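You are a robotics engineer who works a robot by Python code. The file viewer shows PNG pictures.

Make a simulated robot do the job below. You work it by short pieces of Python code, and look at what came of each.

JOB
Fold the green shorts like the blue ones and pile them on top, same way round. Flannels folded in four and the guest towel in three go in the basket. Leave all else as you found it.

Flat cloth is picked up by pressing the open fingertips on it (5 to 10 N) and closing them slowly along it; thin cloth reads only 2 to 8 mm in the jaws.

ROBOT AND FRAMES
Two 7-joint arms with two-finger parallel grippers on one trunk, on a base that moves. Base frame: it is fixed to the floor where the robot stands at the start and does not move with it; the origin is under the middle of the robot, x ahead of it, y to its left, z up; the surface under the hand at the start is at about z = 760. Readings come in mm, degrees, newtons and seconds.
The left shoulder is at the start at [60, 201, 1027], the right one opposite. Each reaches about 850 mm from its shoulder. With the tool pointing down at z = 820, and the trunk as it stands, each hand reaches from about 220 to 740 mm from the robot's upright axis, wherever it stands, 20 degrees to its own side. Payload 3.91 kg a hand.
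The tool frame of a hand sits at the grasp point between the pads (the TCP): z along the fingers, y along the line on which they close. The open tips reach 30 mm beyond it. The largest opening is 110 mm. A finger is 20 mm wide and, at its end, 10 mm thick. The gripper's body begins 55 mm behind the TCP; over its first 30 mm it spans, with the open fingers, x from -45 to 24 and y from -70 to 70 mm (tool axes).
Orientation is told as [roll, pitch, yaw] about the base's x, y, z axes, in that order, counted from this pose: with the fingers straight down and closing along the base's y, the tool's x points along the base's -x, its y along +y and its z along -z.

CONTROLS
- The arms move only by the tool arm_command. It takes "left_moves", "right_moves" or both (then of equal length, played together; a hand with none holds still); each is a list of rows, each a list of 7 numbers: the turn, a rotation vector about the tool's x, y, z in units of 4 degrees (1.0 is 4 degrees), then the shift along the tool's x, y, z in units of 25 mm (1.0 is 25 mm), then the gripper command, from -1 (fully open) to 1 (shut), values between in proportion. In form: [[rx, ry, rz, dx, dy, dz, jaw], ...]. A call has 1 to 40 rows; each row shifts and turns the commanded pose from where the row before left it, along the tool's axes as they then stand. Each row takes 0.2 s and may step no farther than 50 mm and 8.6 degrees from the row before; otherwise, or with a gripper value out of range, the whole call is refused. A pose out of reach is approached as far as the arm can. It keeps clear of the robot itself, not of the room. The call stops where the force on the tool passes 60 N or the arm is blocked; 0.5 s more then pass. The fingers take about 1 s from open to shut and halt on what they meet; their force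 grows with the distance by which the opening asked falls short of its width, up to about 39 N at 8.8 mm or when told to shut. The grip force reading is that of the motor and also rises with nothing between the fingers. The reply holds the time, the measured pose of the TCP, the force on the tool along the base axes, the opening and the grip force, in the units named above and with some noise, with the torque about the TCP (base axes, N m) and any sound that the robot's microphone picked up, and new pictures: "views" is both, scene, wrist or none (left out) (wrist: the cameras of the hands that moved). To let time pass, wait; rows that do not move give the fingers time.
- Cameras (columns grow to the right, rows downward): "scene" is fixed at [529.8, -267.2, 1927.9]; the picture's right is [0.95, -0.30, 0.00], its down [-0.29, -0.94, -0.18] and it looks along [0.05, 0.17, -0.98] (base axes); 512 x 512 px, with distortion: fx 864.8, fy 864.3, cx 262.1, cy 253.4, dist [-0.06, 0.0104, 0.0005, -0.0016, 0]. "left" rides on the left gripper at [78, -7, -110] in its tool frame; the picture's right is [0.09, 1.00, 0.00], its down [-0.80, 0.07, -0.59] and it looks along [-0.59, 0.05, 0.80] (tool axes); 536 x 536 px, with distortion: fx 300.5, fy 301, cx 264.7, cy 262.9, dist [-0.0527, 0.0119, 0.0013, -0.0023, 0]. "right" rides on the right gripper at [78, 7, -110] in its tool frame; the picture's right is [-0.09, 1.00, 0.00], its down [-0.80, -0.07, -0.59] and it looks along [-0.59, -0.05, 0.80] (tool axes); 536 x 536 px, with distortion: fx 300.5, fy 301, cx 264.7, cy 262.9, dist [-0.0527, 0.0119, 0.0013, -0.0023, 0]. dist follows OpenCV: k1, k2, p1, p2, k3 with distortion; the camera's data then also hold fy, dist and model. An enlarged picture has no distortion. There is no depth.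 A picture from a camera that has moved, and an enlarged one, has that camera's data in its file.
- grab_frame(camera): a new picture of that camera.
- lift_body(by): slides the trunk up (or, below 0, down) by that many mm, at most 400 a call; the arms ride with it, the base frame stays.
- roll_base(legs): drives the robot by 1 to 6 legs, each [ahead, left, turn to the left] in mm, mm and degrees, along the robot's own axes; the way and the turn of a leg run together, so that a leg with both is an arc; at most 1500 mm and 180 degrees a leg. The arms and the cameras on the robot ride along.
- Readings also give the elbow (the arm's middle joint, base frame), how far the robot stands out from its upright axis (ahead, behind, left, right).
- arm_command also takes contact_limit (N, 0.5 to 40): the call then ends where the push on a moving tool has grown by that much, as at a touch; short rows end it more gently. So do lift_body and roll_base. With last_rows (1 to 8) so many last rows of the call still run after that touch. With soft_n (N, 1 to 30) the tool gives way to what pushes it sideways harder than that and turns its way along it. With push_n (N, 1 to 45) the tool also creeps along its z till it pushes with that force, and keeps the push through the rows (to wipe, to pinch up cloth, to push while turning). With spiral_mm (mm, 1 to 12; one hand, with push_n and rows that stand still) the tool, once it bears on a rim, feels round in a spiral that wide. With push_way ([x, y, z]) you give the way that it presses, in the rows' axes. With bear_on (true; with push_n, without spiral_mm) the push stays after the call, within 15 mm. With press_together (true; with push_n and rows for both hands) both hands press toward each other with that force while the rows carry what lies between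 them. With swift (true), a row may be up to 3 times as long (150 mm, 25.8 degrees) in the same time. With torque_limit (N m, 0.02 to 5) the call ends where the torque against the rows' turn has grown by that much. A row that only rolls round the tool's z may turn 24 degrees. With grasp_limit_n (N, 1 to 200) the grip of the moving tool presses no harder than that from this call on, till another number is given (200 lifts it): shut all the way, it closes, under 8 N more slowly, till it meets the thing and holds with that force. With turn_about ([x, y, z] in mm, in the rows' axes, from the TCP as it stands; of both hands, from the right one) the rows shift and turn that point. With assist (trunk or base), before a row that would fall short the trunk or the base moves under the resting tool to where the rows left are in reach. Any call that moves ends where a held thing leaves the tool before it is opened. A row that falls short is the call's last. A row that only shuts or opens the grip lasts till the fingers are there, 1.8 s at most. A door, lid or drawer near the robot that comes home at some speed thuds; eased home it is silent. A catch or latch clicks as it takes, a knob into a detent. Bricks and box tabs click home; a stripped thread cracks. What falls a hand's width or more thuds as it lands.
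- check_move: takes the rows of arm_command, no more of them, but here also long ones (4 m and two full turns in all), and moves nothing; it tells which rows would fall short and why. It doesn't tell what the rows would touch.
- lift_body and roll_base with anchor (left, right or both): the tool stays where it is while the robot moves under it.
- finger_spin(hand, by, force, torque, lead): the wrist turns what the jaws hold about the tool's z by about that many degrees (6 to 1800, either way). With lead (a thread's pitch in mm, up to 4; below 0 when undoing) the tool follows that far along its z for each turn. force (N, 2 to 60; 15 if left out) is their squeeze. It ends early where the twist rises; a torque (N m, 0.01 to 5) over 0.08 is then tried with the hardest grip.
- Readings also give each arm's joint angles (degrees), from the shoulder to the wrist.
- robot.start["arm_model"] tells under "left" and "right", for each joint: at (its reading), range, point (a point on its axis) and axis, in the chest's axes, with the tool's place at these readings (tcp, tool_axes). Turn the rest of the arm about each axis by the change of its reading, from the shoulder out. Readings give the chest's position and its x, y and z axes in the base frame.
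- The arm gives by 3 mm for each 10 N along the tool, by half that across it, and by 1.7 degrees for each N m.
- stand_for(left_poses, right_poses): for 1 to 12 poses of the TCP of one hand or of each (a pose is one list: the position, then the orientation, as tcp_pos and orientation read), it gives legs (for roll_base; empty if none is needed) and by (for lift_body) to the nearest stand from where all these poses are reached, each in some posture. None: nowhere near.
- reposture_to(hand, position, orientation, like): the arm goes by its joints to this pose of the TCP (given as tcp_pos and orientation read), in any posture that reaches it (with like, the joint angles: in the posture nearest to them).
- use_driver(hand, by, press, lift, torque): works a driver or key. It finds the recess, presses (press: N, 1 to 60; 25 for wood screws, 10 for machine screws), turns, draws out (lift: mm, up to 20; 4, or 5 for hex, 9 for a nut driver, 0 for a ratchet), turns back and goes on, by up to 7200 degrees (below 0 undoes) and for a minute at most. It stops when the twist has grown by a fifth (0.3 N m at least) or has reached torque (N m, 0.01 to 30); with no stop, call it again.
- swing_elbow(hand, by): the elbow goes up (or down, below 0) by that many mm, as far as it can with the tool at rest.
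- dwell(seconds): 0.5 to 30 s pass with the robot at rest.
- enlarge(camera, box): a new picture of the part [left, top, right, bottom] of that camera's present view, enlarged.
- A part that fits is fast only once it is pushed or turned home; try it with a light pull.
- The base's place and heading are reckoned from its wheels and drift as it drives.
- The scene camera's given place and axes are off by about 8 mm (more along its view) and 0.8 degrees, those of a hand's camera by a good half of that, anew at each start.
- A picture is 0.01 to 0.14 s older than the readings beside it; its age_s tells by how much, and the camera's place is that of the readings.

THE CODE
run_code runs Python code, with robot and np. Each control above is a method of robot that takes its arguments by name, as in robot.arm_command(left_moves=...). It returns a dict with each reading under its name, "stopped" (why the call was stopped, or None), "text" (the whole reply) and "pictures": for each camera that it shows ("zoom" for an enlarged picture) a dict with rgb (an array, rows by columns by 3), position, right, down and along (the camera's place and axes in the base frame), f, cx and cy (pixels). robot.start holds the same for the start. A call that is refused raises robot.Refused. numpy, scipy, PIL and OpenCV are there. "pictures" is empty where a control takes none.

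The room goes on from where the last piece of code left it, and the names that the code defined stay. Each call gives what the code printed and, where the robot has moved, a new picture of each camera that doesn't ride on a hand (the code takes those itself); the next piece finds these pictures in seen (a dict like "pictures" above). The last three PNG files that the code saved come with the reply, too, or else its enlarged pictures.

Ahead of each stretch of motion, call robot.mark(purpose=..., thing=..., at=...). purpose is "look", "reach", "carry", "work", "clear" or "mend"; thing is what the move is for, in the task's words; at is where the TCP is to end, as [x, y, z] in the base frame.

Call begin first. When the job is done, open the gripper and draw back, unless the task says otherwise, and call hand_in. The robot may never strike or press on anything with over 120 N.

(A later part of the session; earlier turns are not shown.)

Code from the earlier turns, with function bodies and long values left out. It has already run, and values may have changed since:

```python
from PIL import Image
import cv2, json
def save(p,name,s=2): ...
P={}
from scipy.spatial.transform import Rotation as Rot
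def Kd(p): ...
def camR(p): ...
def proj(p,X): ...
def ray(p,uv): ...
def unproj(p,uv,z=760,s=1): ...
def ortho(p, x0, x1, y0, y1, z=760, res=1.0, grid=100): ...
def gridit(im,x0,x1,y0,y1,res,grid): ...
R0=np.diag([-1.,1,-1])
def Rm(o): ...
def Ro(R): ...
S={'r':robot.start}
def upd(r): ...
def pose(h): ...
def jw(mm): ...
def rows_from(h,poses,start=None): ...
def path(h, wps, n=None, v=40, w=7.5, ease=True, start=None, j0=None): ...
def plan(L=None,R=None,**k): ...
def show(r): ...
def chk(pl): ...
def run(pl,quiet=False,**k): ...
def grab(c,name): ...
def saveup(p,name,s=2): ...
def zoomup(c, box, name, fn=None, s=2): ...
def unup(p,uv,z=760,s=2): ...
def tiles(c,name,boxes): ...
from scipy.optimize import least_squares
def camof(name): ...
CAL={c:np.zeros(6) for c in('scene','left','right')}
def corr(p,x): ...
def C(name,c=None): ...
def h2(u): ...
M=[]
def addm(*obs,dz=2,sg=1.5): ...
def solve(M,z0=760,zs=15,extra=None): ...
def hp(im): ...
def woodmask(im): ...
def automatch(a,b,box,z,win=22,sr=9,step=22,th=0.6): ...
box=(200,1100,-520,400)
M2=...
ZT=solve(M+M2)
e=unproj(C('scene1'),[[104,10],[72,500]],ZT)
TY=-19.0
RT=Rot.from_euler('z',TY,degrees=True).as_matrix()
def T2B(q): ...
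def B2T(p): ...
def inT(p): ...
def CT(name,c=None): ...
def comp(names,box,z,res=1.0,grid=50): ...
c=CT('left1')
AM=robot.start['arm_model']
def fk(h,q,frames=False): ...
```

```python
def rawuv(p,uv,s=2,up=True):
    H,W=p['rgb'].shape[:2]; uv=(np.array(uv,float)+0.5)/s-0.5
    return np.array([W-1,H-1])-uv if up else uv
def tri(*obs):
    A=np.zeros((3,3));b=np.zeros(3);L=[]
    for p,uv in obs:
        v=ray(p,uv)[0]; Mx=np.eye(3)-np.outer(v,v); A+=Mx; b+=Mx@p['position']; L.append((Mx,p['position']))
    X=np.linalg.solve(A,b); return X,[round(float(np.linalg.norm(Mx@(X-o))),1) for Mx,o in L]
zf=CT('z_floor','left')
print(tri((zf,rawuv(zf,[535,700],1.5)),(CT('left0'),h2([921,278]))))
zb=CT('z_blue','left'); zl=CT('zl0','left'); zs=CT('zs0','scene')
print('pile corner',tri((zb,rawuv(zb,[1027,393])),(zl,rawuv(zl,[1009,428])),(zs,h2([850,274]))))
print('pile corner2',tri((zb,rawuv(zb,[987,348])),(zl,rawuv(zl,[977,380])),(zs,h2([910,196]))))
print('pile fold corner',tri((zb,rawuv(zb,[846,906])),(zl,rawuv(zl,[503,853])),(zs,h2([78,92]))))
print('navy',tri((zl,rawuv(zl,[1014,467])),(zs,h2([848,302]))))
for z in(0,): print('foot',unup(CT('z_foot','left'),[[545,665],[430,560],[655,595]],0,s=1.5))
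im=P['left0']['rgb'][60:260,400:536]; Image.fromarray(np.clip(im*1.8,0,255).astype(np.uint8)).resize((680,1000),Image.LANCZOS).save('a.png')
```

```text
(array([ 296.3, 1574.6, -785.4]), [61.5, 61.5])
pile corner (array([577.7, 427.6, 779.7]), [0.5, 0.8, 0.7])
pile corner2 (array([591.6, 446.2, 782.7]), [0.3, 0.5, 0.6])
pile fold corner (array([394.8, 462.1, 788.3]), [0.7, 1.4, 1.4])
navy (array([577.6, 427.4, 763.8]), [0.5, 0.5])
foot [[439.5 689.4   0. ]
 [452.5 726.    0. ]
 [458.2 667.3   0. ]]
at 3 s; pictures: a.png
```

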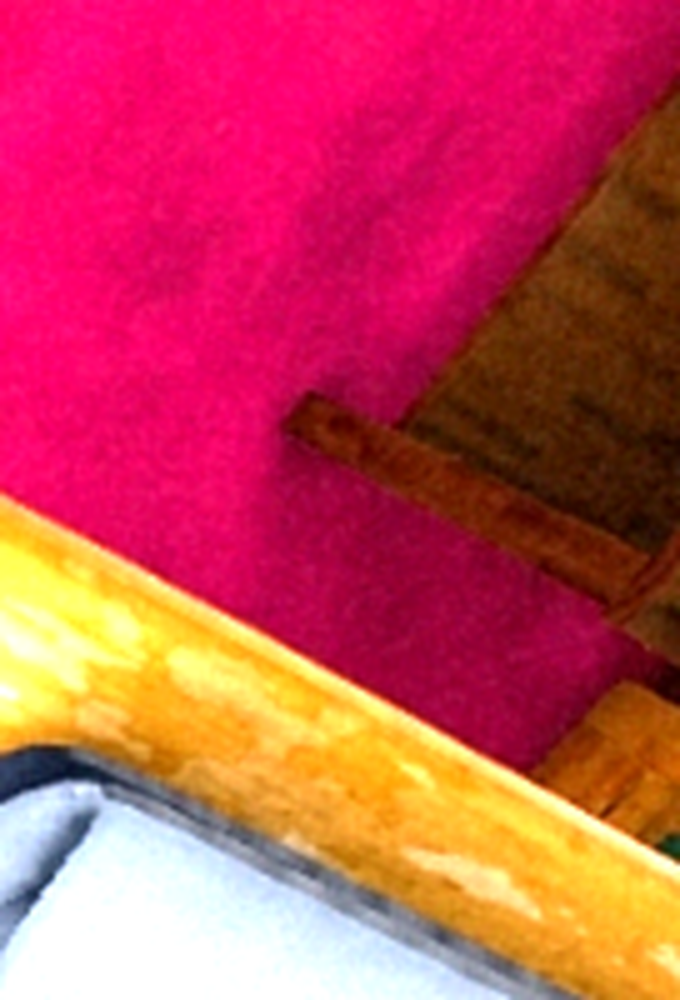

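```python
print('foot',unproj(CT('left0'),[[400+283/5,60+425/5],[400+310/5,60+392/5]],0))
print('top corner',tri((zf,rawuv(zf,[535,700],1.5)),(CT('left0'),[400+608/5,60+622/5])))
for z in(788,794): print(z,unup(zb,[[62,676],[846,906],[423,96],[798,168],[785,245],[805,310]],z))
def ik(h,p,R,q0,base=(0,0,0),dz=0,wq=0.02):
    # p,R in the table frame; base=(u,w,heading rel. to table)
    Rb=Rot.from_euler('z',base[2],degrees=True).as_matrix(); o=np.array([base[0],base[1],1034.5+dz])+Rb@np.array([7,1,0])
    pc=Rb.T@(np.array(p)-o); Rc=Rb.T@R; rg=np.array(AM[h]['range'])
    q0=np.clip(q0,rg[:,0]+3,rg[:,1]-3)
    def f(q):
        a,A=fk(h,q); return np.r_[a-pc,Rot.from_matrix(A@Rc.T).as_rotvec(degrees=True)*4,(q-q0)*wq]
    s=least_squares(f,q0,bounds=(rg[:,0]+2,rg[:,1]-2)); a,A,pts=fk(h,s.x,True)
    return s.x,np.linalg.norm(s.fun[:6]),pts@Rb.T+o
def tool(yaw,tilt=0,roll=0):
    # yaw about vertical; tilt: fingers point along the yawed forward; roll: fingers point to the yawed left
    return Rot.from_euler('xyz',[roll,-tilt,yaw],degrees=True).as_matrix()@R0
O=np.array([741,-131,0.]); av=np.array([-0.144,0.9896,0]); nv=np.array([0.9896,0.144,0])
def SH(a,n,z): return O+a*av+n*nv+np.array([0,0,z])
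far=unup(CT('z_fl','left'),[[936,397],[1012,883]],ZT+2); print(far,(far-O)@av,(far-O)@nv)
pts=unproj(CT('scene1'),[[185,241],[586,202],[682,192],[668,458],[424,920],[1013,849]],ZT+2,s=2); print(np.c_[pts,(pts-O)@av,(pts-O)@nv])
```

```text
foot [[306.4 991.6   0. ]
 [281.7 992.7   0. ]]
top corner (array([315. , 969.5, 350.9]), [0.6, 0.6])
788 [[399.3 735.7 788. ]
 [394.3 461.6 788. ]
 [663.1 735.8 788. ]
 [660.9 545.6 788. ]
 [618.8 540.7 788. ]
 [589.4 524.1 788. ]]
794 [[398.  732.1 794. ]
 [393.1 461.3 794. ]
 [658.5 732.2 794. ]
 [656.4 544.3 794. ]
 [614.8 539.4 794. ]
 [585.8 523.  794. ]]
[[991.  388.4 765. ]
 [707.2 349.4 765. ]] [478.  480.3] [322.2  35.8]
[[ 359.9  299.9  765.   481.3 -315.1]
 [ 639.7  338.5  765.   479.2  -32.6]
 [ 707.4  348.5  765.   479.4   35.8]
 [ 700.5  156.5  765.   290.3    1.3]
 [ 545.8 -158.1  765.     1.3 -197. ]
 [ 936.4 -101.4  765.     1.1  197.7]]
at 3 s; pictures: none, as the robot has not moved
```

```python
def chk_to(h,wps):
    rows=rows_from(h,[(np.array(p,float),o if np.ndim(o)==2 else Rm(o),-1) for p,o in wps])
    return robot.check_move(**{h+'_moves':rows})['text']
for z in(640,740):
  for x in(300,260,220,180):
    print(x,z,chk_to('left',[([450,100,z+100],[0,0,0]),([450,0,z],[0,0,0]),([x,0,z],[0,0,0])]))
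ZT=763.
def tipR(R,contact): # TCP for the lowest tip edge at the contact point
    s=1 if R[2,0]<-0.05 else (-1 if R[2,0]>0.05 else 0)
    return np.array(contact)-R@np.array([8*s,0,30])
q0={h:np.array(S['r'][h+'_joint angles']) for h in('left','right')}
for ub,wb in((165,170),(165,200),(150,200)):
  for tl,tr in((40,30),(45,35),(45,40)):
    RL=tool(8.3-45,tl); RR=tool(8.3+45,tr)
    pL=tipR(RL,SH(479-24,321-24,ZT+2)); pR=tipR(RR,SH(24,198-24,ZT+2))
    a=ik('left',pL,RL,q0['left'],(ub,wb,0)); b=ik('right',pR,RR,q0['right'],(ub,wb,0))
    print(ub,wb,tl,tr,a[0],round(a[1],1),a[2][3],b[0],round(b[1],1),b[2][3])
```

```text
300 640 every row is in reach
260 640 left hand would fall short: row 3 (row 3: the arm would meet the robot's body; short by 3.0 mm and 0.0 degrees; the last pose is in reach with the trunk moved by 50.0 mm; with assist the robot looks for a place from which the rows are in reach)
220 640 left hand would fall short: row 3 (row 3: the arm would meet the robot's body; short by 43.0 mm and 0.0 degrees; the last pose is in reach with the trunk moved by 100.0 mm; with assist the robot looks for a place from which the rows are in reach)
180 640 left hand would fall short: row 3 (row 3: the arm would meet the robot's body; short by 83.0 mm and 0.0 degrees; the last pose is in reach with the trunk moved by -300.0 mm; with assist the robot looks for a place from which the rows are in reach)
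300 740 every row is in reach
260 740 left hand would fall short: row 3 (row 3: the arm would meet the robot's body; short by 27.0 mm and 0.0 degrees; the last pose is in reach with the trunk moved by -50.0 mm; with assist the robot looks for a place from which the rows are in reach)
220 740 left hand would fall short: row 3 (row 3: the arm would meet the robot's body; short by 66.0 mm and 0.0 degrees; the last pose is in reach with the trunk moved by -50.0 mm; with assist the robot looks for a place from which the rows are in reach)
180 740 left hand would fall short: row 3 (row 3: the arm would meet the robot's body; short by 107.0 mm and 0.0 degrees; the last pose is in reach with the trunk moved by -200.0 mm; with assist the robot looks for a place from which the rows are in reach)
165 170 40 30 [ 13.3  82.6  19.6  26.4  -8.8  42.4 -53.1] 0.0 [ 556.4  460.  1045.5] [ 18.4  78.5  20.3  27.1 -12.2  59.9 -68.6] 0.0 [ 544.3 -151.7 1059. ]
165 170 45 35 [ 17.1  81.3  25.3  32.8  -8.9  35.9 -57.4] 0.0 [ 549.4  482.8 1045.7] [ 21.9  77.5  24.6  31.2 -10.9  56.2 -71.9] 0.0 [ 536.4 -170.6 1058.1]
165 170 45 40 [ 17.1  81.3  25.3  32.8  -8.9  35.9 -57.4] 0.0 [ 549.4  482.8 1045.7] [ 25.2  77.4  28.8  34.1  -9.4  53.4 -75.6] 0.0 [ 528.5 -187.6 1052.7]
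165 200 40 30 [ 11.   82.6  19.1  28.6 -10.3  39.9 -49.7] 0.0 [ 559.2  477.7 1050.3] [ 19.7  80.3  19.   20.9  -9.9  64.3 -72.1] 0.0 [ 543.9 -125.1 1046.7]
165 200 45 35 [ 14.9  81.3  24.8  34.8 -10.7  33.2 -53.7] 0.0 [ 553.1  500.7 1049.8] [ 22.9  79.   23.2  25.4  -8.5  60.6 -75.3] 0.0 [ 535.8 -143.6 1047.8]
165 200 45 40 [ 14.9  81.3  24.8  34.8 -10.7  33.2 -53.7] 0.0 [ 553.1  500.7 1049.8] [ 26.1  78.7  27.3  28.4  -6.7  58.  -78.9] 0.0 [ 527.9 -159.7 1044. ]
150 200 40 30 [  8.4  88.7  17.   14.6  -6.9  47.1 -51.6] 0.0 [ 549.5  451.7 1021.4] [ 16.5  88.   14.4   4.   -5.   72.3 -73.5] 3.1 [ 539.1  -94.5 1009.9]
150 200 45 35 [ 12.3  85.4  22.7  24.7  -7.2  38.5 -55.6] 0.0 [ 544.4  479.2 1032.1] [ 19.   86.4  18.5   8.3  -3.6  69.3 -76.6] 0.1 [ 534.2 -110.5 1013.6]
150 200 45 40 [ 12.3  85.4  22.7  24.7  -7.2  38.5 -55.6] 0.0 [ 544.4  479.2 1032.1] [ 22.3  84.1  23.4  15.2  -2.8  64.6 -79.8] 0.1 [ 526.3 -132.  1020.5]
at 3 s; pictures: scene
```

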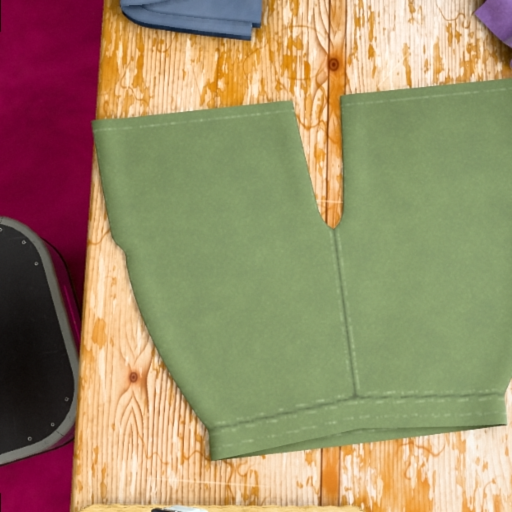

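```python
def baseT():
    x,y,h=S['r']['robot x, y, heading']; q=B2T([x,y,0]); return np.array([q[0],q[1],h-TY])
def leg_to(u,w,hd,frm=None):
    b=baseT() if frm is None else np.array(frm,float); th=np.radians(hd-b[2]); D=np.array([u,w])-b[:2]
    a=np.radians(b[2])+th/2; k=1 if abs(th)<1e-4 else (th/2)/np.sin(th/2)
    v=k*np.array([np.cos(a)*D[0]+np.sin(a)*D[1],-np.sin(a)*D[0]+np.cos(a)*D[1]])
    return [float(v[0]),float(v[1]),float(np.degrees(th))]
def roll(u,w,hd=0,**k):
    lg=leg_to(u,w,hd); print('leg',np.round(lg,1)); r=upd(robot.roll_base(legs=[lg],**k)); show(r); print('baseT',baseT()); return r
robot.mark(purpose='reach',thing='far corners of the green shorts',at=T2B(SH(450,292,800)).tolist())
r=roll(158,170,0)
saveup(grab('left','left2'),'a.png'); saveup(grab('right','right2'),'b.png')
```

```text
leg [188.1 144.2 -19. ]
t 4.8 stopped: None
  left [794.0, 232.9, 1198.8] [0.1, -13.7, -30.6] F [-0.2, 0.3, 0.1] open 110.0 gf 0.0 J [-2.7, 17.9, 0.9, 60.8, -17.8, 88.3, -12.5] el [459.0, 352.0, 1331.0]
  right [487.5, -402.1, 1199.2] [0.1, -14.0, -43.4] F [0.0, -0.3, -0.2] open 110.0 gf 0.1 J [1.9, 3.4, -5.7, 73.9, -23.0, 85.7, 13.4] el [182.0, -214.0, 1344.0]
  base [206.0, 113.0, -18.6] trunk [-471.0, 119.0] out [550.0, 290.0, 370.0, 470.0]
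baseT [158.  173.9   0.4]
at 5 s; pictures: scene, a.png, b.png
```

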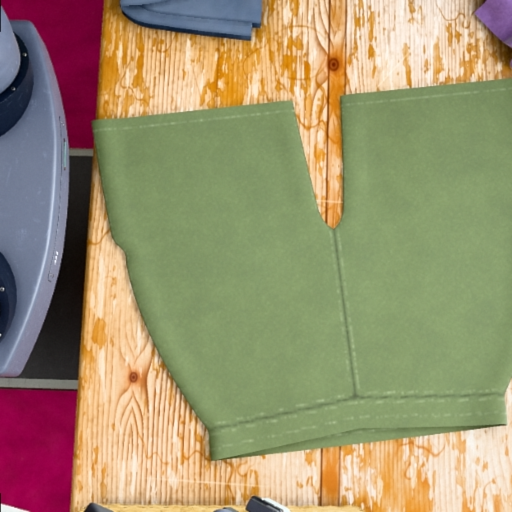

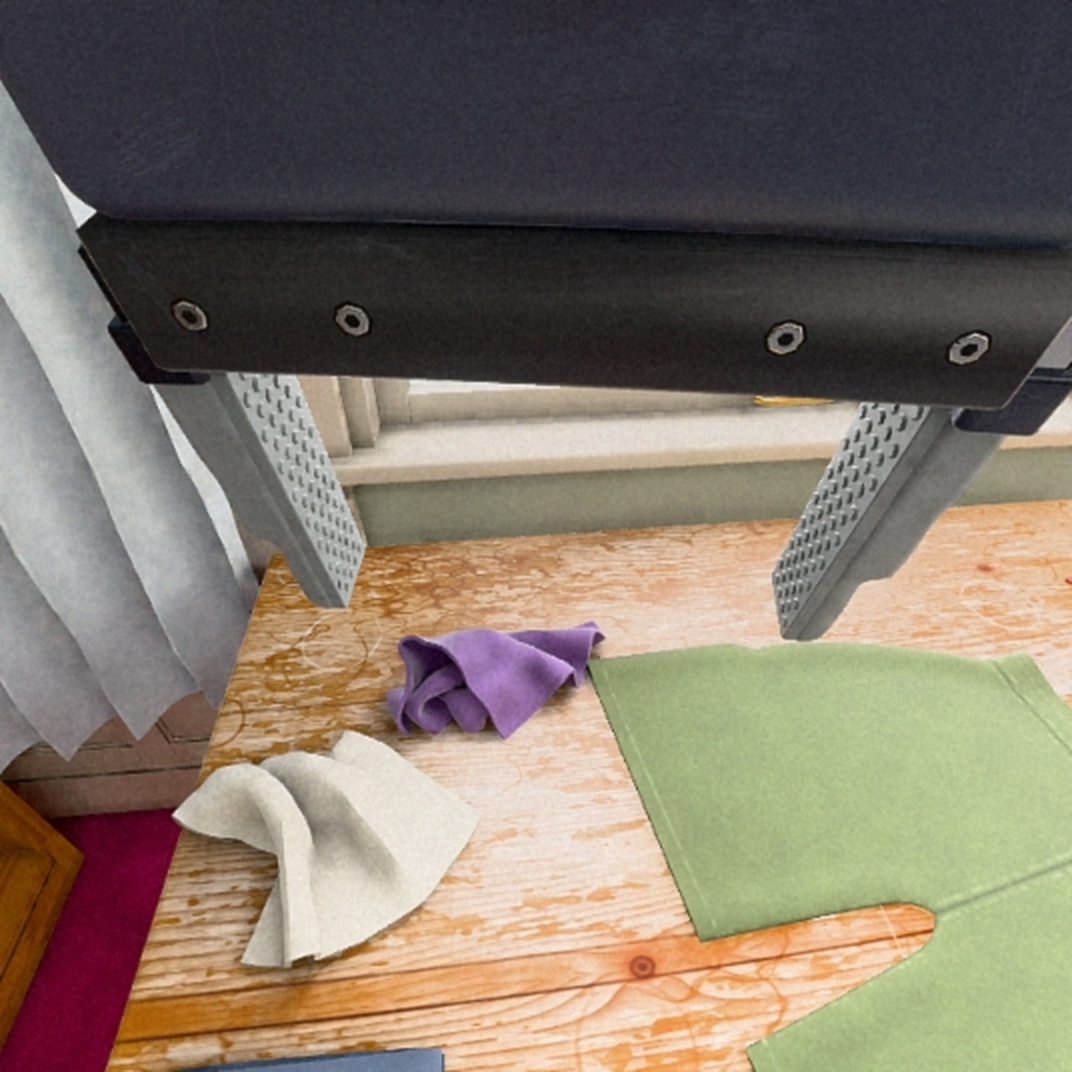

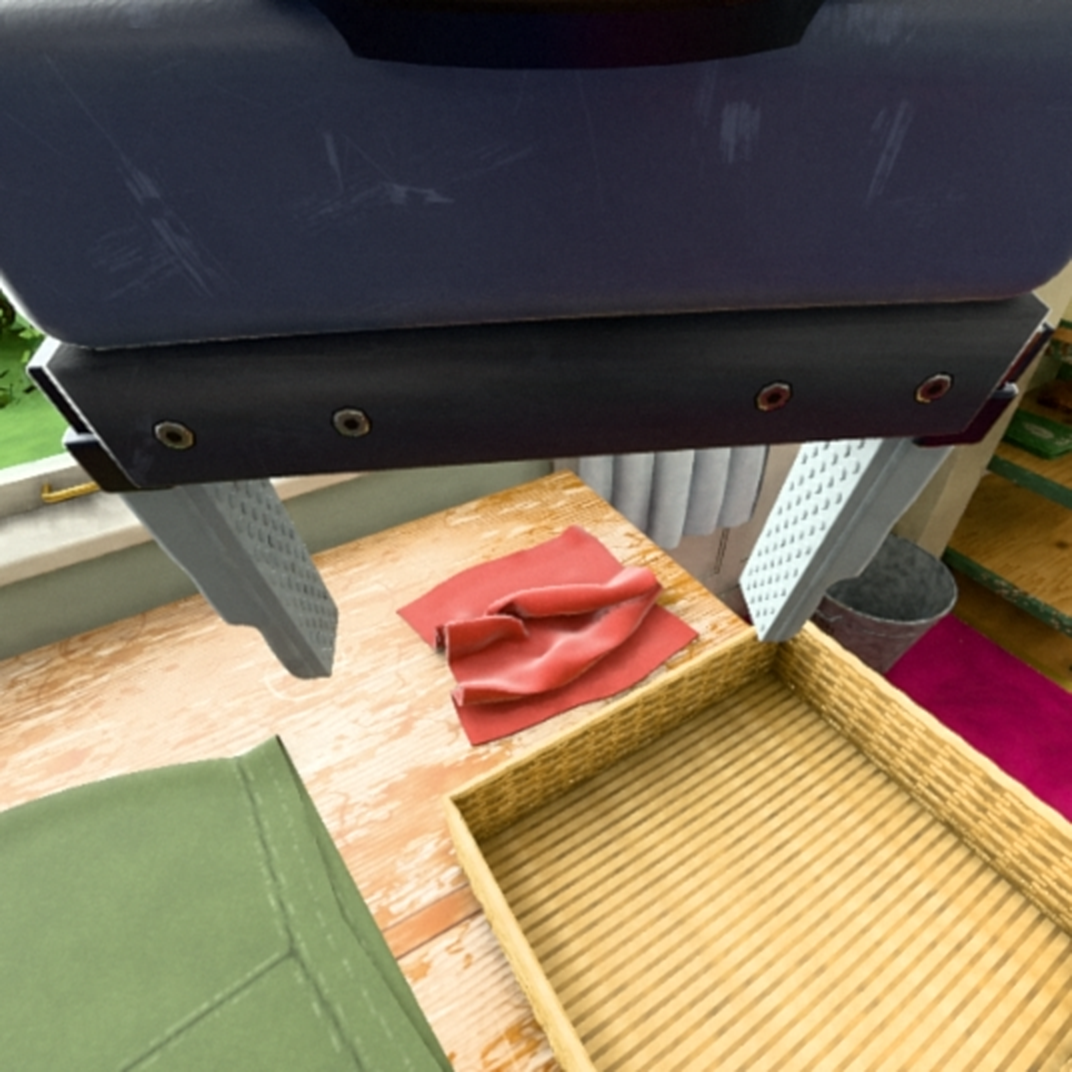

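```python
zoomup('left',[160,560,640,1040],'zl_fl2','a.png'); zoomup('left',[370,560,630,820],'zl_pu2'); zoomup('left',[160,690,500,1030],'zl_cr2')
zoomup('right',[380,470,720,810],'zr_red2','b.png')
CAMOF={'z_blue':'left','z_fl':'left','z_red':'right','z_floor':'left','z_foot':'left'}
_c0=camof
def camof(n): return CAMOF.get(n) or _c0(n)
DR=np.zeros(3); DRP={}   # drift now, and that of each picture
def Dm(d): return Rot.from_euler('z',d[2],degrees=True).as_matrix(),np.array([d[0],d[1],0.])
def r2t(p,d=None):
    A,t=Dm(DR if d is None else d); return B2T(p)@A.T+t
def t2r(q,d=None):
    A,t=Dm(DR if d is None else d); return T2B((np.array(q,float)-t)@A)
def Rt2r(R): return RT@Dm(DR)[0].T@R
def Rr2t(R): return Dm(DR)[0]@RT.T@R
for n in P: DRP[n]=np.zeros(3)
def CT(name,c=None,d=None):
    p=C(name,c)
    if camof(name)=='scene': d=np.zeros(3)
    elif d is None: d=DRP.get(name,DR)
    A,t=Dm(d); q=dict(p); q['position']=r2t(p['position'],d)
    for k in('right','down','along'): q[k]=A@B2T(p[k])
    return q
def matchT(pa,pb,box,z,win=16,sr=12,step=16,th=0.6):
    x0,x1,y0,y1=box; A=ortho(pa,*box,z=z,grid=0); B=ortho(pb,*box,z=z,grid=0)
    ma=cv2.erode(woodmask(A)&woodmask(B),np.ones((2*win+5,2*win+5),np.uint8),borderValue=0); ha,hb=hp(A),hp(B); out=[]
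    for r in range(win+sr,A.shape[0]-win-sr,step):
        for c in range(win+sr,A.shape[1]-win-sr,step):
            if not ma[r,c]: continue
            cc=cv2.matchTemplate(hb[r-win-sr:r+win+sr+1,c-win-sr:c+win+sr+1],ha[r-win:r+win+1,c-win:c+win+1],cv2.TM_CCOEFF_NORMED)
            i,j=np.unravel_index(cc.argmax(),cc.shape)
            if cc[i,j]<th or min(i,j)==0 or max(i,j)==2*sr: continue
            di=0.5*(cc[i-1,j]-cc[i+1,j])/(cc[i-1,j]-2*cc[i,j]+cc[i+1,j]); dj=0.5*(cc[i,j-1]-cc[i,j+1])/(cc[i,j-1]-2*cc[i,j]+cc[i,j+1])
            out.append([x1-r,y1-c,x1-(r+i-sr+di),y1-(c+j-sr+dj)])
    return np.array(out).reshape(-1,4)
REF=['scene1','left1','right1']
def relocal(names,refs=None,sr=12,apply=True):
    global DR
    Ms=[]
    for n in names:
        for rf in refs or REF:
            m=matchT(CT(rf),CT(n,d=DR),(370,1210,-610,770),ZT,sr=sr)
            if len(m): print(n,rf,len(m),np.median(m[:,:2]-m[:,2:],0),np.std(m[:,:2]-m[:,2:],0)); Ms.append(m)
    if not Ms: print('no match'); return
    m=np.vstack(Ms); cen=m[:,2:].mean(0)
    def f(x):
        A=Dm([0,0,x[2]])[0][:2,:2]; return np.r_[((m[:,2:]-cen)@A.T+cen+x[:2]-m[:,:2]).ravel(),x[2]*8]
    s=least_squares(f,np.r_[np.median(m[:,:2]-m[:,2:],0),0],loss='cauchy',f_scale=1.0); x=s.x; A=Dm([0,0,x[2]])[0][:2,:2]
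    new=np.r_[A@(DR[:2]-cen)+cen+x[:2],DR[2]+x[2]]
    print('shift at',cen,np.round(x,2).tolist(),'med res',np.median(np.abs(s.fun)),'DR',np.round(new,2).tolist())
    if apply:
        DR=new
        for n in names: DRP[n]=DR.copy()
relocal(['left2','right2'])
for n in('zl_fl2','zl_pu2','zl_cr2','zr_red2'): DRP[n]=DR.copy()
print(unup(CT('left2'),[[590,661],[701,940],[1030,653]],ZT+2),unup(CT('right2'),[[279,735]],ZT+2))
```

```text
left2 scene1 91 [ 2.1 -5.8] [0.6 0.8]
left2 left1 451 [ 2.2 -8.7] [2. 2.]
left2 right1 233 [ 4.  -5.5] [3.9 3.4]
right2 scene1 59 [-3.9 -5.6] [0.8 2.3]
right2 left1 35 [-4.1 -9.1] [2.2 3. ]
right2 right1 642 [-5.  -6.2] [3.9 3.2]
shift at [918.5  10.8] [-1.89, -7.13, -0.56] med res 0.6001149094893208 DR [-1.96, 1.86, -0.56]
[[ 987.4  383.   765. ]
 [ 707.8  347.8  765. ]
 [ 937.4 -122.1  765. ]] [[ 941.1 -100.9  765. ]]
at 5 s; pictures: a.png, b.png
```

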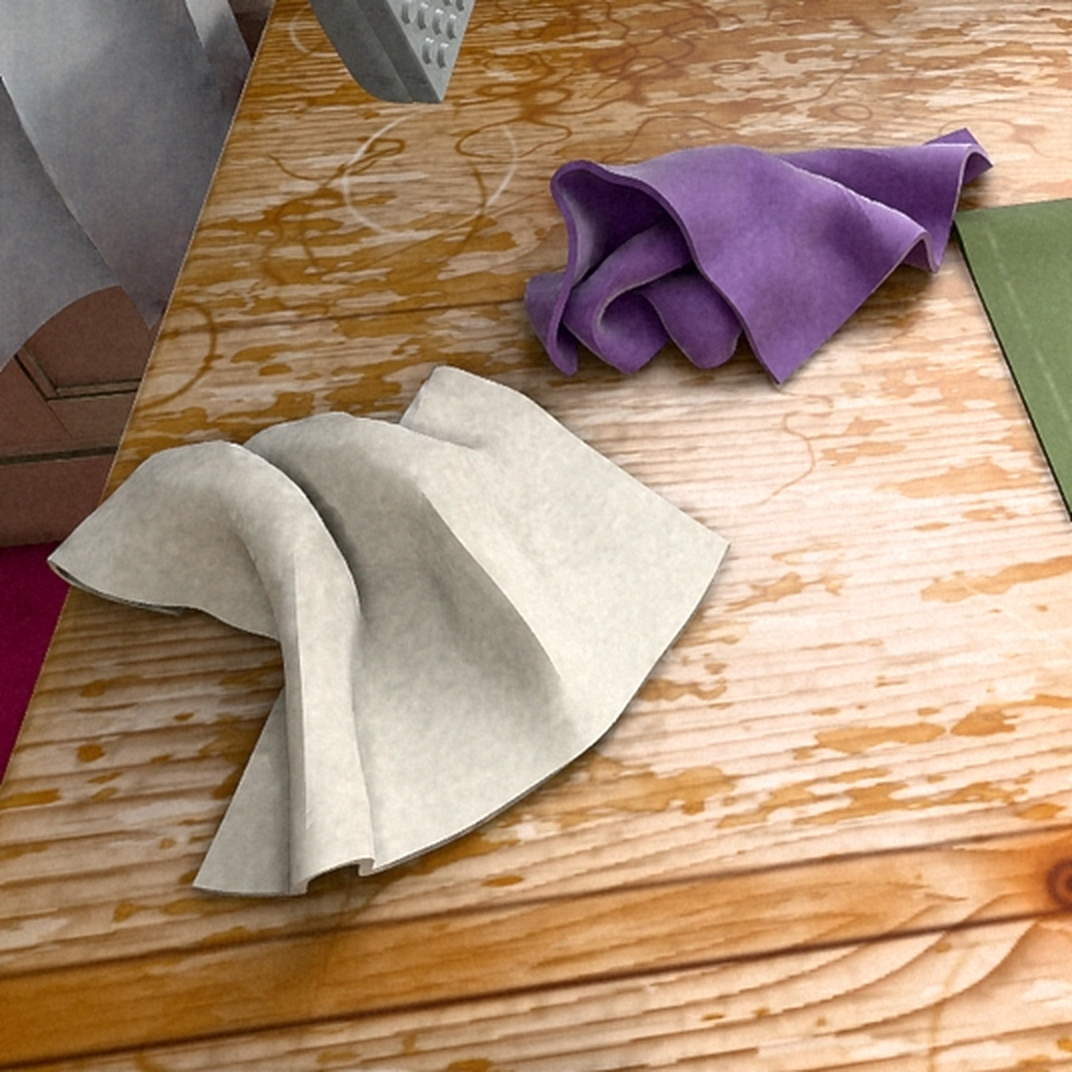

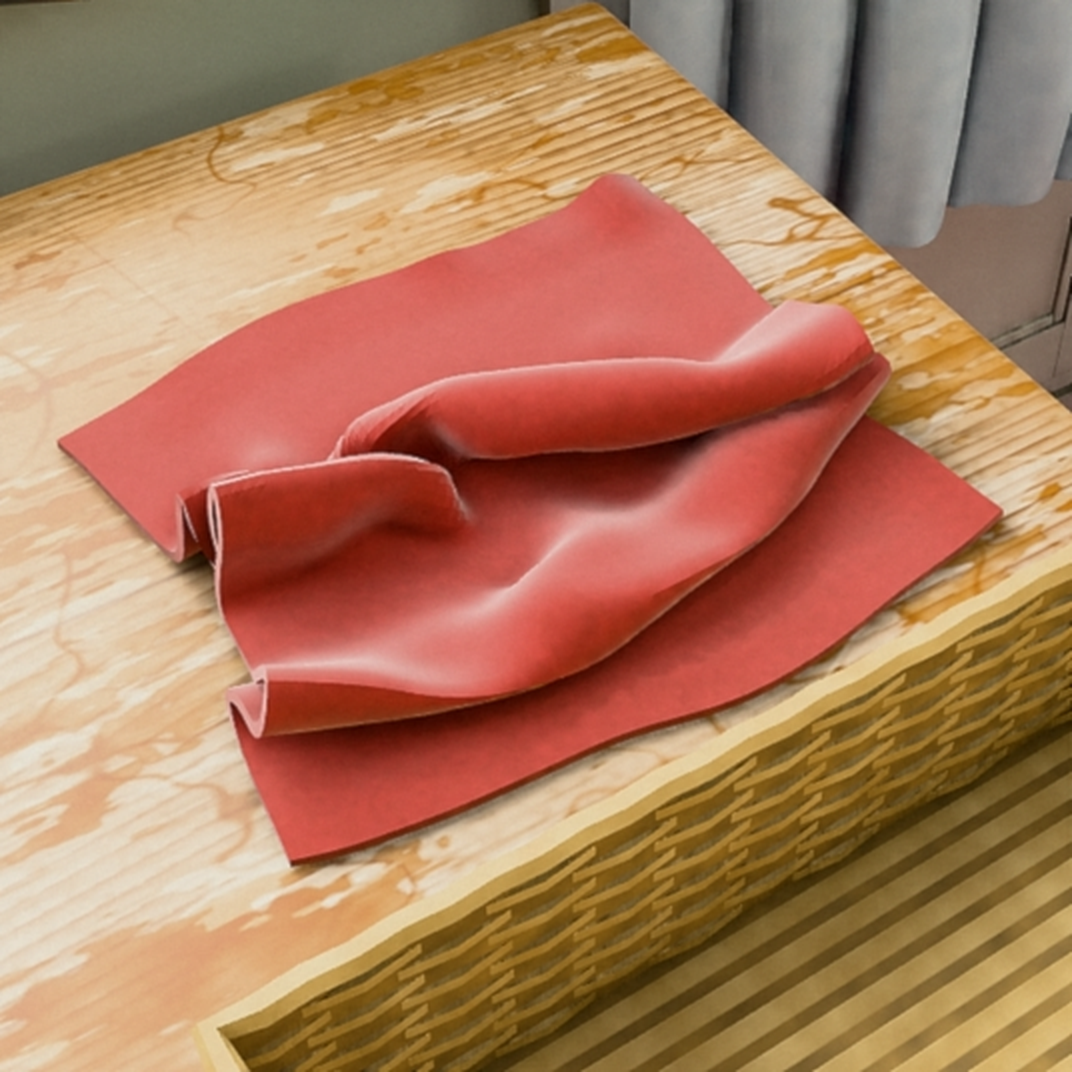

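```python
STAND={n:0 for n in P}
for n in('left2','right2','zl_fl2','zl_pu2','zl_cr2','zr_red2'): STAND[n]=1
DRS={0:np.zeros(3),1:DR.copy()}
OBS=[]
def addpair(a,b,box=(370,1210,-610,770),sr=12,step=24,mx=120):
    pa,pb=CT(a),CT(b); m=matchT(pa,pb,box,ZT,sr=sr,step=step,th=0.65)
    if len(m)<5: return
    if len(m)>mx: m=m[np.random.RandomState(0).choice(len(m),mx,replace=False)]
    z=np.full((len(m),1),ZT); OBS.append((a,b,proj(pa,np.c_[m[:,:2],z]),proj(pb,np.c_[m[:,2:],z]))); print(a,b,len(m),np.median(m[:,:2]-m[:,2:],0),np.std(m[:,:2]-m[:,2:],0))
def BA(zprior=(762,10),extra=None):
    global ZT,DR
    ks=[k for k in sorted(DRS) if k>0]
    def setx(x):
        CAL.update(scene=x[0:6].copy(),left=x[6:12].copy(),right=x[12:18].copy())
        for i,k in enumerate(ks): DRS[k]=x[19+3*i:22+3*i].copy()
        for n,k in STAND.items(): DRP[n]=DRS[k]
    def f(x):
        setx(x); res=[]; cams={}
        for a,b,ua,ub in OBS:
            for n in(a,b):
                if n not in cams: cams[n]=CT(n)
            res.append(((unproj(cams[a],ua,x[18])-unproj(cams[b],ub,x[18]))[:,:2]).ravel())
        res=np.concatenate(res)/0.7; res=np.sign(res)*np.sqrt(np.log1p(res**2))
        return np.r_[res,x[0:3]/0.6,x[3:6]/[6,6,12],x[6:9]/0.4,x[9:12]/3,x[12:15]/0.4,x[15:18]/3,(x[18]-zprior[0])/zprior[1],x[19:]/30,extra() if extra else []]
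    x=np.r_[CAL['scene'],CAL['left'],CAL['right'],ZT,np.concatenate([DRS[k] for k in ks])]
    s=least_squares(f,x); setx(s.x); ZT=s.x[18]; DR=DRS[max(DRS)].copy()
    print({k:np.round(v,2).tolist() for k,v in CAL.items()},'z',round(ZT,1),'DR',np.round(DR,2).tolist(),'med',np.median(np.abs(s.fun))*0.7)
for a,b in [('scene1','left0'),('scene1','left1'),('scene1','right0'),('scene1','right1'),('left0','left1'),('right0','right1'),('scene1','left2'),('scene1','right2'),('left1','left2'),('right1','right2'),('left2','right2'),('left2','right1'),('left1','right1')]: addpair(a,b,step=16)
BA()
print('waist',tri((CT('left2'),rawuv(P['left2'],[1030,653])),(CT('right2'),rawuv(P['right2'],[279,735])),(CT('scene1'),h2([1013,849]))))
print('hem',tri((CT('zl_fl2'),rawuv(P['zl_fl2'],[957,212])),(CT('z_fl'),rawuv(P['z_fl'],[936,397]))))
print(unup(CT('zl_fl2'),[[957,212]],ZT+2),unup(CT('right2'),[[279,735]],ZT+2),unproj(CT('scene1'),[[1013,849]],ZT+2,s=2))
zoomup('right',[200,680,380,860],'zr_w','a.png',1.5); zoomup('left',[940,590,1072,722],'zl_w','b.png',1.5)
```

```text
scene1 left0 63 [-0.  -0.2] [0.1 0.2]
scene1 left1 120 [-0.  -0.1] [0.2 0.7]
scene1 right0 69 [ 0.1 -0. ] [0.5 0.4]
scene1 right1 68 [-0.1  0. ] [0.1 0.4]
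left0 left1 65 [ 0. -0.] [0.1 0.3]
right0 right1 44 [2.1 0. ] [3.8 2.9]
scene1 left2 92 [-0.2 -0.2] [0.2 0.3]
scene1 right2 56 [-0.3  0.1] [0.9 1.7]
left1 left2 120 [ 0.  -0.3] [0.9 1.1]
right1 right2 120 [-1.   0.2] [4.9 1.6]
left2 right2 113 [-3.3  1. ] [1.3 2.1]
left2 right1 120 [-3.7 -0.4] [1.9 3.5]
left1 right1 120 [-5.1 -5.7] [1.7 2.9]
{'scene': [0.29, -0.77, 0.05, 2.48, 6.22, 9.14], 'left': [-0.19, -0.35, -0.22, 2.61, -8.49, 2.62], 'right': [0.04, -0.04, -0.12, -0.13, -0.82, 2.39]} z 756.7 DR [-1.86, 0.25, -0.58] med 0.25172382769706286
waist (array([ 923.8, -107. ,  775. ]), [2.2, 1.6, 3.6])
hem (array([982.9, 382.3, 764. ]), [1.7, 1.7])
[[987.9 379.4 758.7]] [[ 935.4 -105.6  758.7]] [[ 931.7 -105.5  758.7]]
at 5 s; pictures: a.png, b.png
```

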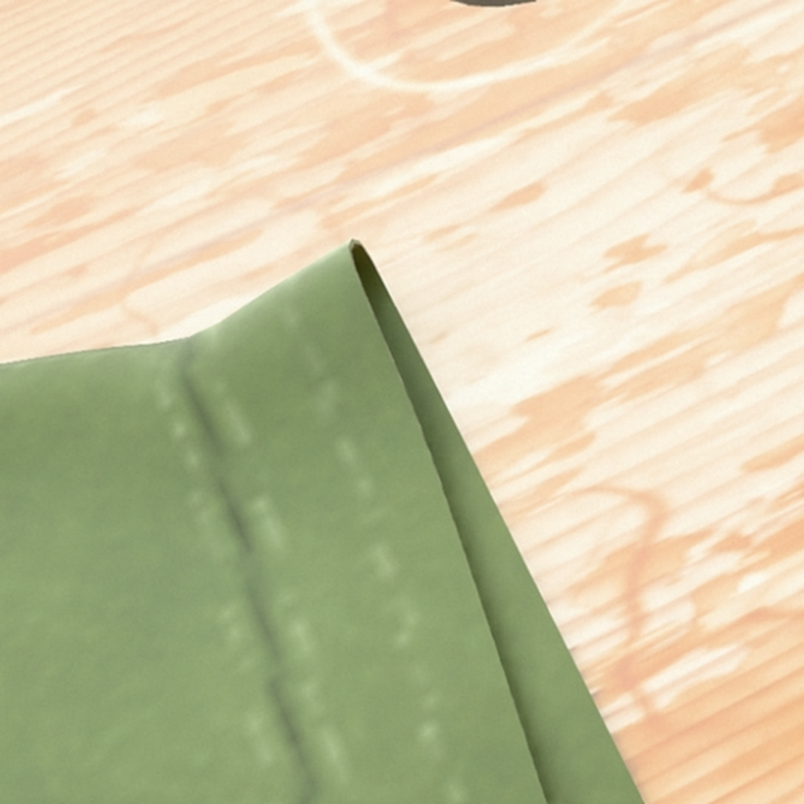

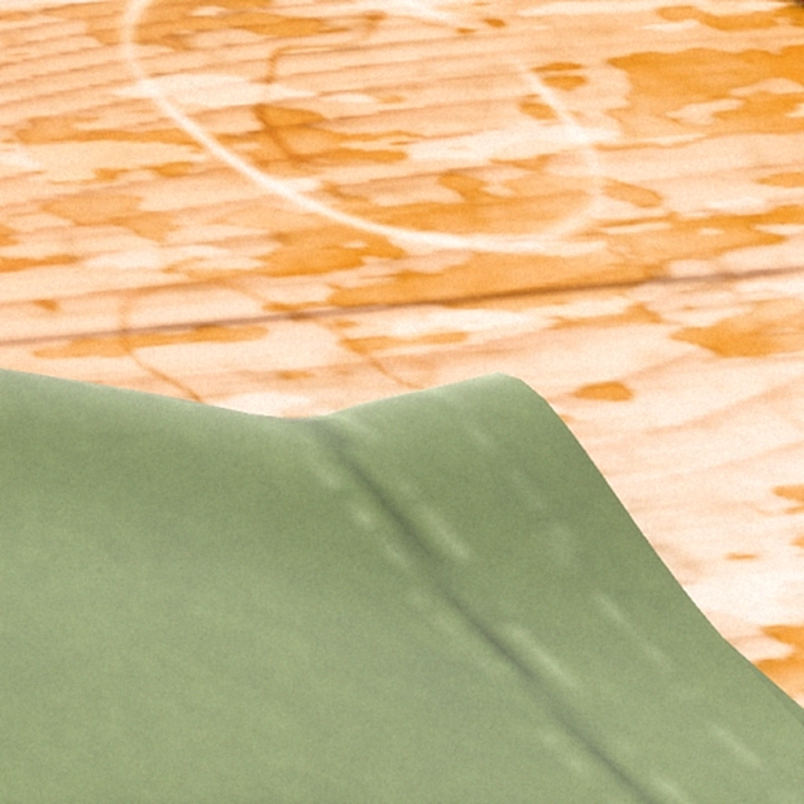

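```python
GP={'left':np.array([[290,433],[299,495],[725,465],[707,523],[103,722],[286,733],[719,751],[882,756]]),
    'right':np.array([[314,432],[330,491],[742,396],[735,460],[138,683],[297,674],[720,648],[897,636]])}
def gripres():
    cams={}
    for h in('left','right'):
        s=robot.start; p0=np.array(s[h+'_tcp_pos']); R=Rm(s[h+'_orientation']); c=C(h+'0')
        cams[h]=(R.T@(c['position']-p0),ray(c,h2(GP[h]))@R)
    res=[]; G=[]
    for i,j in((0,2),(1,3),(4,7),(5,6)):
        L=[]
        for h in cams:
            o,v=cams[h]; m=np.array([1,-1,1]); L+= [(o*m,v[i]*m),(o,v[j])]
        A=np.zeros((3,3));b=np.zeros(3)
        for o,v in L: Mx=np.eye(3)-np.outer(v,v); A+=Mx; b+=Mx@o
        if i<2: # fingertip: y=55, near z=28
            A+=np.diag([0,1,0.3]); b+=np.array([0,55,0.3*28])
        else:
            A+=np.diag([0.3,0,0]); b+=np.array([0.3*24,0,0])
        X=np.linalg.solve(A,b); G.append(X)
        for o,v in L: res.append((np.eye(3)-np.outer(v,v))@(X-o)/0.25)
        if i<2: res.append([(X[1]-55)/0.7,(X[2]-28)/2])
    res.append([(G[0][0]+G[1][0])/1.0])
    gripres.G=np.array(G)
    return np.concatenate(res)
BA(extra=gripres); print(gripres.G)
print('waist',tri((CT('left2'),rawuv(P['left2'],[1030,653])),(CT('right2'),rawuv(P['right2'],[279,735])),(CT('scene1'),h2([1013,849]))))
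print('hem',tri((CT('zl_fl2'),rawuv(P['zl_fl2'],[957,212])),(CT('z_fl'),rawuv(P['z_fl'],[936,397]))))
pts=unproj(CT('scene1'),[[185,241],[586,202],[682,192],[668,458],[424,920],[1013,849]],ZT+4,s=2); print(np.c_[pts,(pts-O)@av,(pts-O)@nv])
print(unproj(CT('scene1'),[[104,10],[72,500]],ZT))
```

```text
{'scene': [0.23, -0.76, 0.05, 3.2, 6.31, 7.79], 'left': [-0.18, -0.34, -0.23, 3.29, -6.98, 2.09], 'right': [0.0, -0.05, -0.13, 0.56, 1.14, 1.42]} z 758.4 DR [-2.12, 0.46, -0.59] med 0.24518699930427823
[[  9.9  54.7  28.4]
 [ -8.1  54.9  28.1]
 [ 24.1  44.4 -64.2]
 [ 24.2  24.4 -64.2]]
waist (array([ 924.1, -106.2,  776.6]), [2.2, 1.6, 3.5])
hem (array([983.3, 383. , 765.8]), [1.7, 1.7])
[[ 359.3  298.3  762.4  479.8 -315.9]
 [ 638.6  335.2  762.4  476.1  -34.2]
 [ 706.1  344.9  762.4  475.9   34. ]
 [ 698.2  153.3  762.4  287.5   -1.4]
 [ 542.7 -159.2  762.4    0.6 -200.3]
 [ 931.4 -104.6  762.4   -1.3  192.3]]
[[ 364.8  466.1  758.4]
 [ 362.4 -216.1  758.4]]
at 5 s; pictures: none, as the robot has not moved
```

```python
def poseT(h):
    p,R=pose(h); return r2t(p),Rr2t(R)
def W(wps): return [(t2r(p),None if R is None else Rt2r(R),j) for p,R,j in wps] if wps else None
def planT(L=None,R=None,**k): return plan(L=W(L),R=W(R),**k)
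def tips(h):
    p,R=poseT(h); return p+R@np.array([0,0,30])
def mark(purpose,thing,q): robot.mark(purpose=purpose,thing=thing,at=[float(round(x,1)) for x in t2r(q)])
Z=np.array([0,0,1.])
cornL=np.array([984.5,382,0]); cornR=np.array([929,-105.5,0])
cL=(av+nv)/np.sqrt(2); cR=(-av+nv)/np.sqrt(2)
RL=tool(8.3-45+180,-40); RR=tool(8.3+45-180,-38)
OP=42
gL=cornL-cL*41+Z*(ZT+2); gR=cornR-cR*41+Z*(ZT+2)
pL=tipR(RL,gL); pR=tipR(RR,gR); print(pL,pR,poseT('left')[0],poseT('right')[0])
pl=planT(L=[(pL+Z*45,RL,jw(OP))],R=[(pR+Z*45,RR,jw(OP))],w=8.2)
print(len(pl['left'])); chk(pl)
bt=baseT()
for h in('left','right'):
    q=np.array(S['r'][h+'_joint angles'])
    for p,R,j in pl[h][::4]+pl[h][-1:]:
        q,e,pts=ik(h,r2t(p),Rr2t(R),q,bt); print(h,r2t(p),q,round(e,1))
pl2={h:pl[h]+[(t2r(p),Rt2r(R),jw(OP))] for h,p,R in(('left',pL,RL),('right',pR,RR))}; chk(pl2)
```

```text
[949.4 357.  788.6] [888.9 -90.7 789. ] [ 677.7  472.2 1198.8] [ 587.4 -227.1 1199.2]
21
every row is in reach
left [ 683.2  469.9 1191.3] [ -3.2  19.    0.8  61.2 -17.2  87.7  -9. ] 0.0
left [ 737.1  447.  1118.9] [-1.4 29.7 -2.6 58.5 -7.6 81.4 17.9] 0.0
left [ 792.7  423.5 1044.2] [ 1.  40.6 -5.  54.9  3.2 72.7 43.7] 0.0
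left [848.3 399.9 969.5] [ 2.8 51.7 -6.7 50.7 13.5 61.9 68.6] 0.0
left [903.9 376.3 894.8] [ 3.4 64.2 -8.6 43.6 22.5 50.4 94.3] 0.0
left [949.4 357.  833.6] [  3.   77.2 -11.8  31.2  27.4  43.5 119.5] 0.0
left [949.4 357.  833.6] [  2.9  77.2 -11.8  31.2  27.4  43.5 119.5] 0.0
right [ 593.6 -224.3 1191.7] [  2.6   3.9  -6.4  74.4 -22.   85.1  15. ] 0.0
right [ 653.4 -197.2 1119.3] [  4.4  15.8  -8.3  72.5 -12.8  79.5  34.3] 0.0
right [ 715.  -169.4 1044.6] [ 7.2 28.7 -9.  67.8 -1.7 73.5 51.4] 0.0
right [ 776.7 -141.5  969.9] [10.4 42.  -8.3 60.8  9.3 67.3 67.1] 0.0
right [ 838.3 -113.6  895.2] [13.2 56.1 -6.5 50.9 19.1 60.8 82.4] 0.0
right [888.9 -90.7 834. ] [14.8 69.1 -5.  39.  25.8 56.  95.7] 0.0
right [888.9 -90.7 834. ] [14.8 69.1 -5.  39.  25.8 56.  95.7] 0.0
every row is in reach
at 5 s; pictures: scene
```

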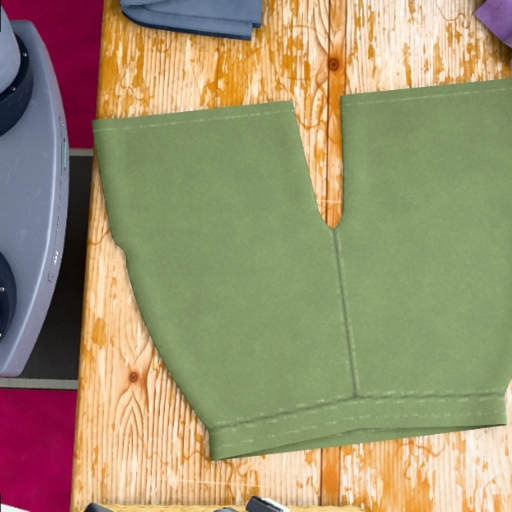

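```python
mark('reach','far corners of the green shorts',pL)
r=run(pl)
def snap(c,name):
    p=grab(c,name); DRP[name]=DR.copy(); CAMOF[name]=c; return p
def overlay(name,pts,fn,up=False,s=2,lines=()):
    p=CT(name); im=cv2.resize(P[name]['rgb'],None,fx=s,fy=s,interpolation=cv2.INTER_CUBIC)
    for L in lines:
        uv=((proj(p,L)+0.5)*s-0.5); uv=uv[~np.isnan(uv[:,0])]; cv2.polylines(im,[np.round(uv).astype(np.int32)],False,(255,255,0),1)
    for q in ((proj(p,pts)+0.5)*s-0.5 if len(pts) else []):
        if not np.isnan(q[0]): cv2.circle(im,(int(round(q[0])),int(round(q[1]))),4,(255,0,0),1)
    Image.fromarray(im[::-1,::-1] if up else im).save(fn)
snap('left','left3'); snap('right','right3')
overlay('left3',[cornL+Z*(ZT+5),gL+cL*21,gL-cL*21],'a.png'); overlay('right3',[cornR+Z*(ZT+12),gR+cR*21,gR-cR*21],'b.png')
```

```text
t 10.2 stopped: None
  left [1015.5, 37.0, 833.8] [0.3, 40.0, 124.9] F [-0.6, 0.1, -0.1] open 43.0 gf 0.0 J [3.5, 77.2, -12.5, 30.2, 28.5, 44.5, 119.1] el [653.0, 223.0, 1091.0]
  right [816.9, -368.3, 834.3] [0.0, 38.1, -144.9] F [0.2, -0.2, -0.1] open 43.0 gf 0.0 J [13.7, 69.9, -6.0, 37.4, 26.7, 56.8, 96.0] el [457.0, -300.0, 1111.0]
  base [205.9, 113.0, -18.6] trunk [-471.0, 119.0] out [830.0, 290.0, 320.0, 430.0]
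at 10 s; pictures: scene, a.png, b.png
```

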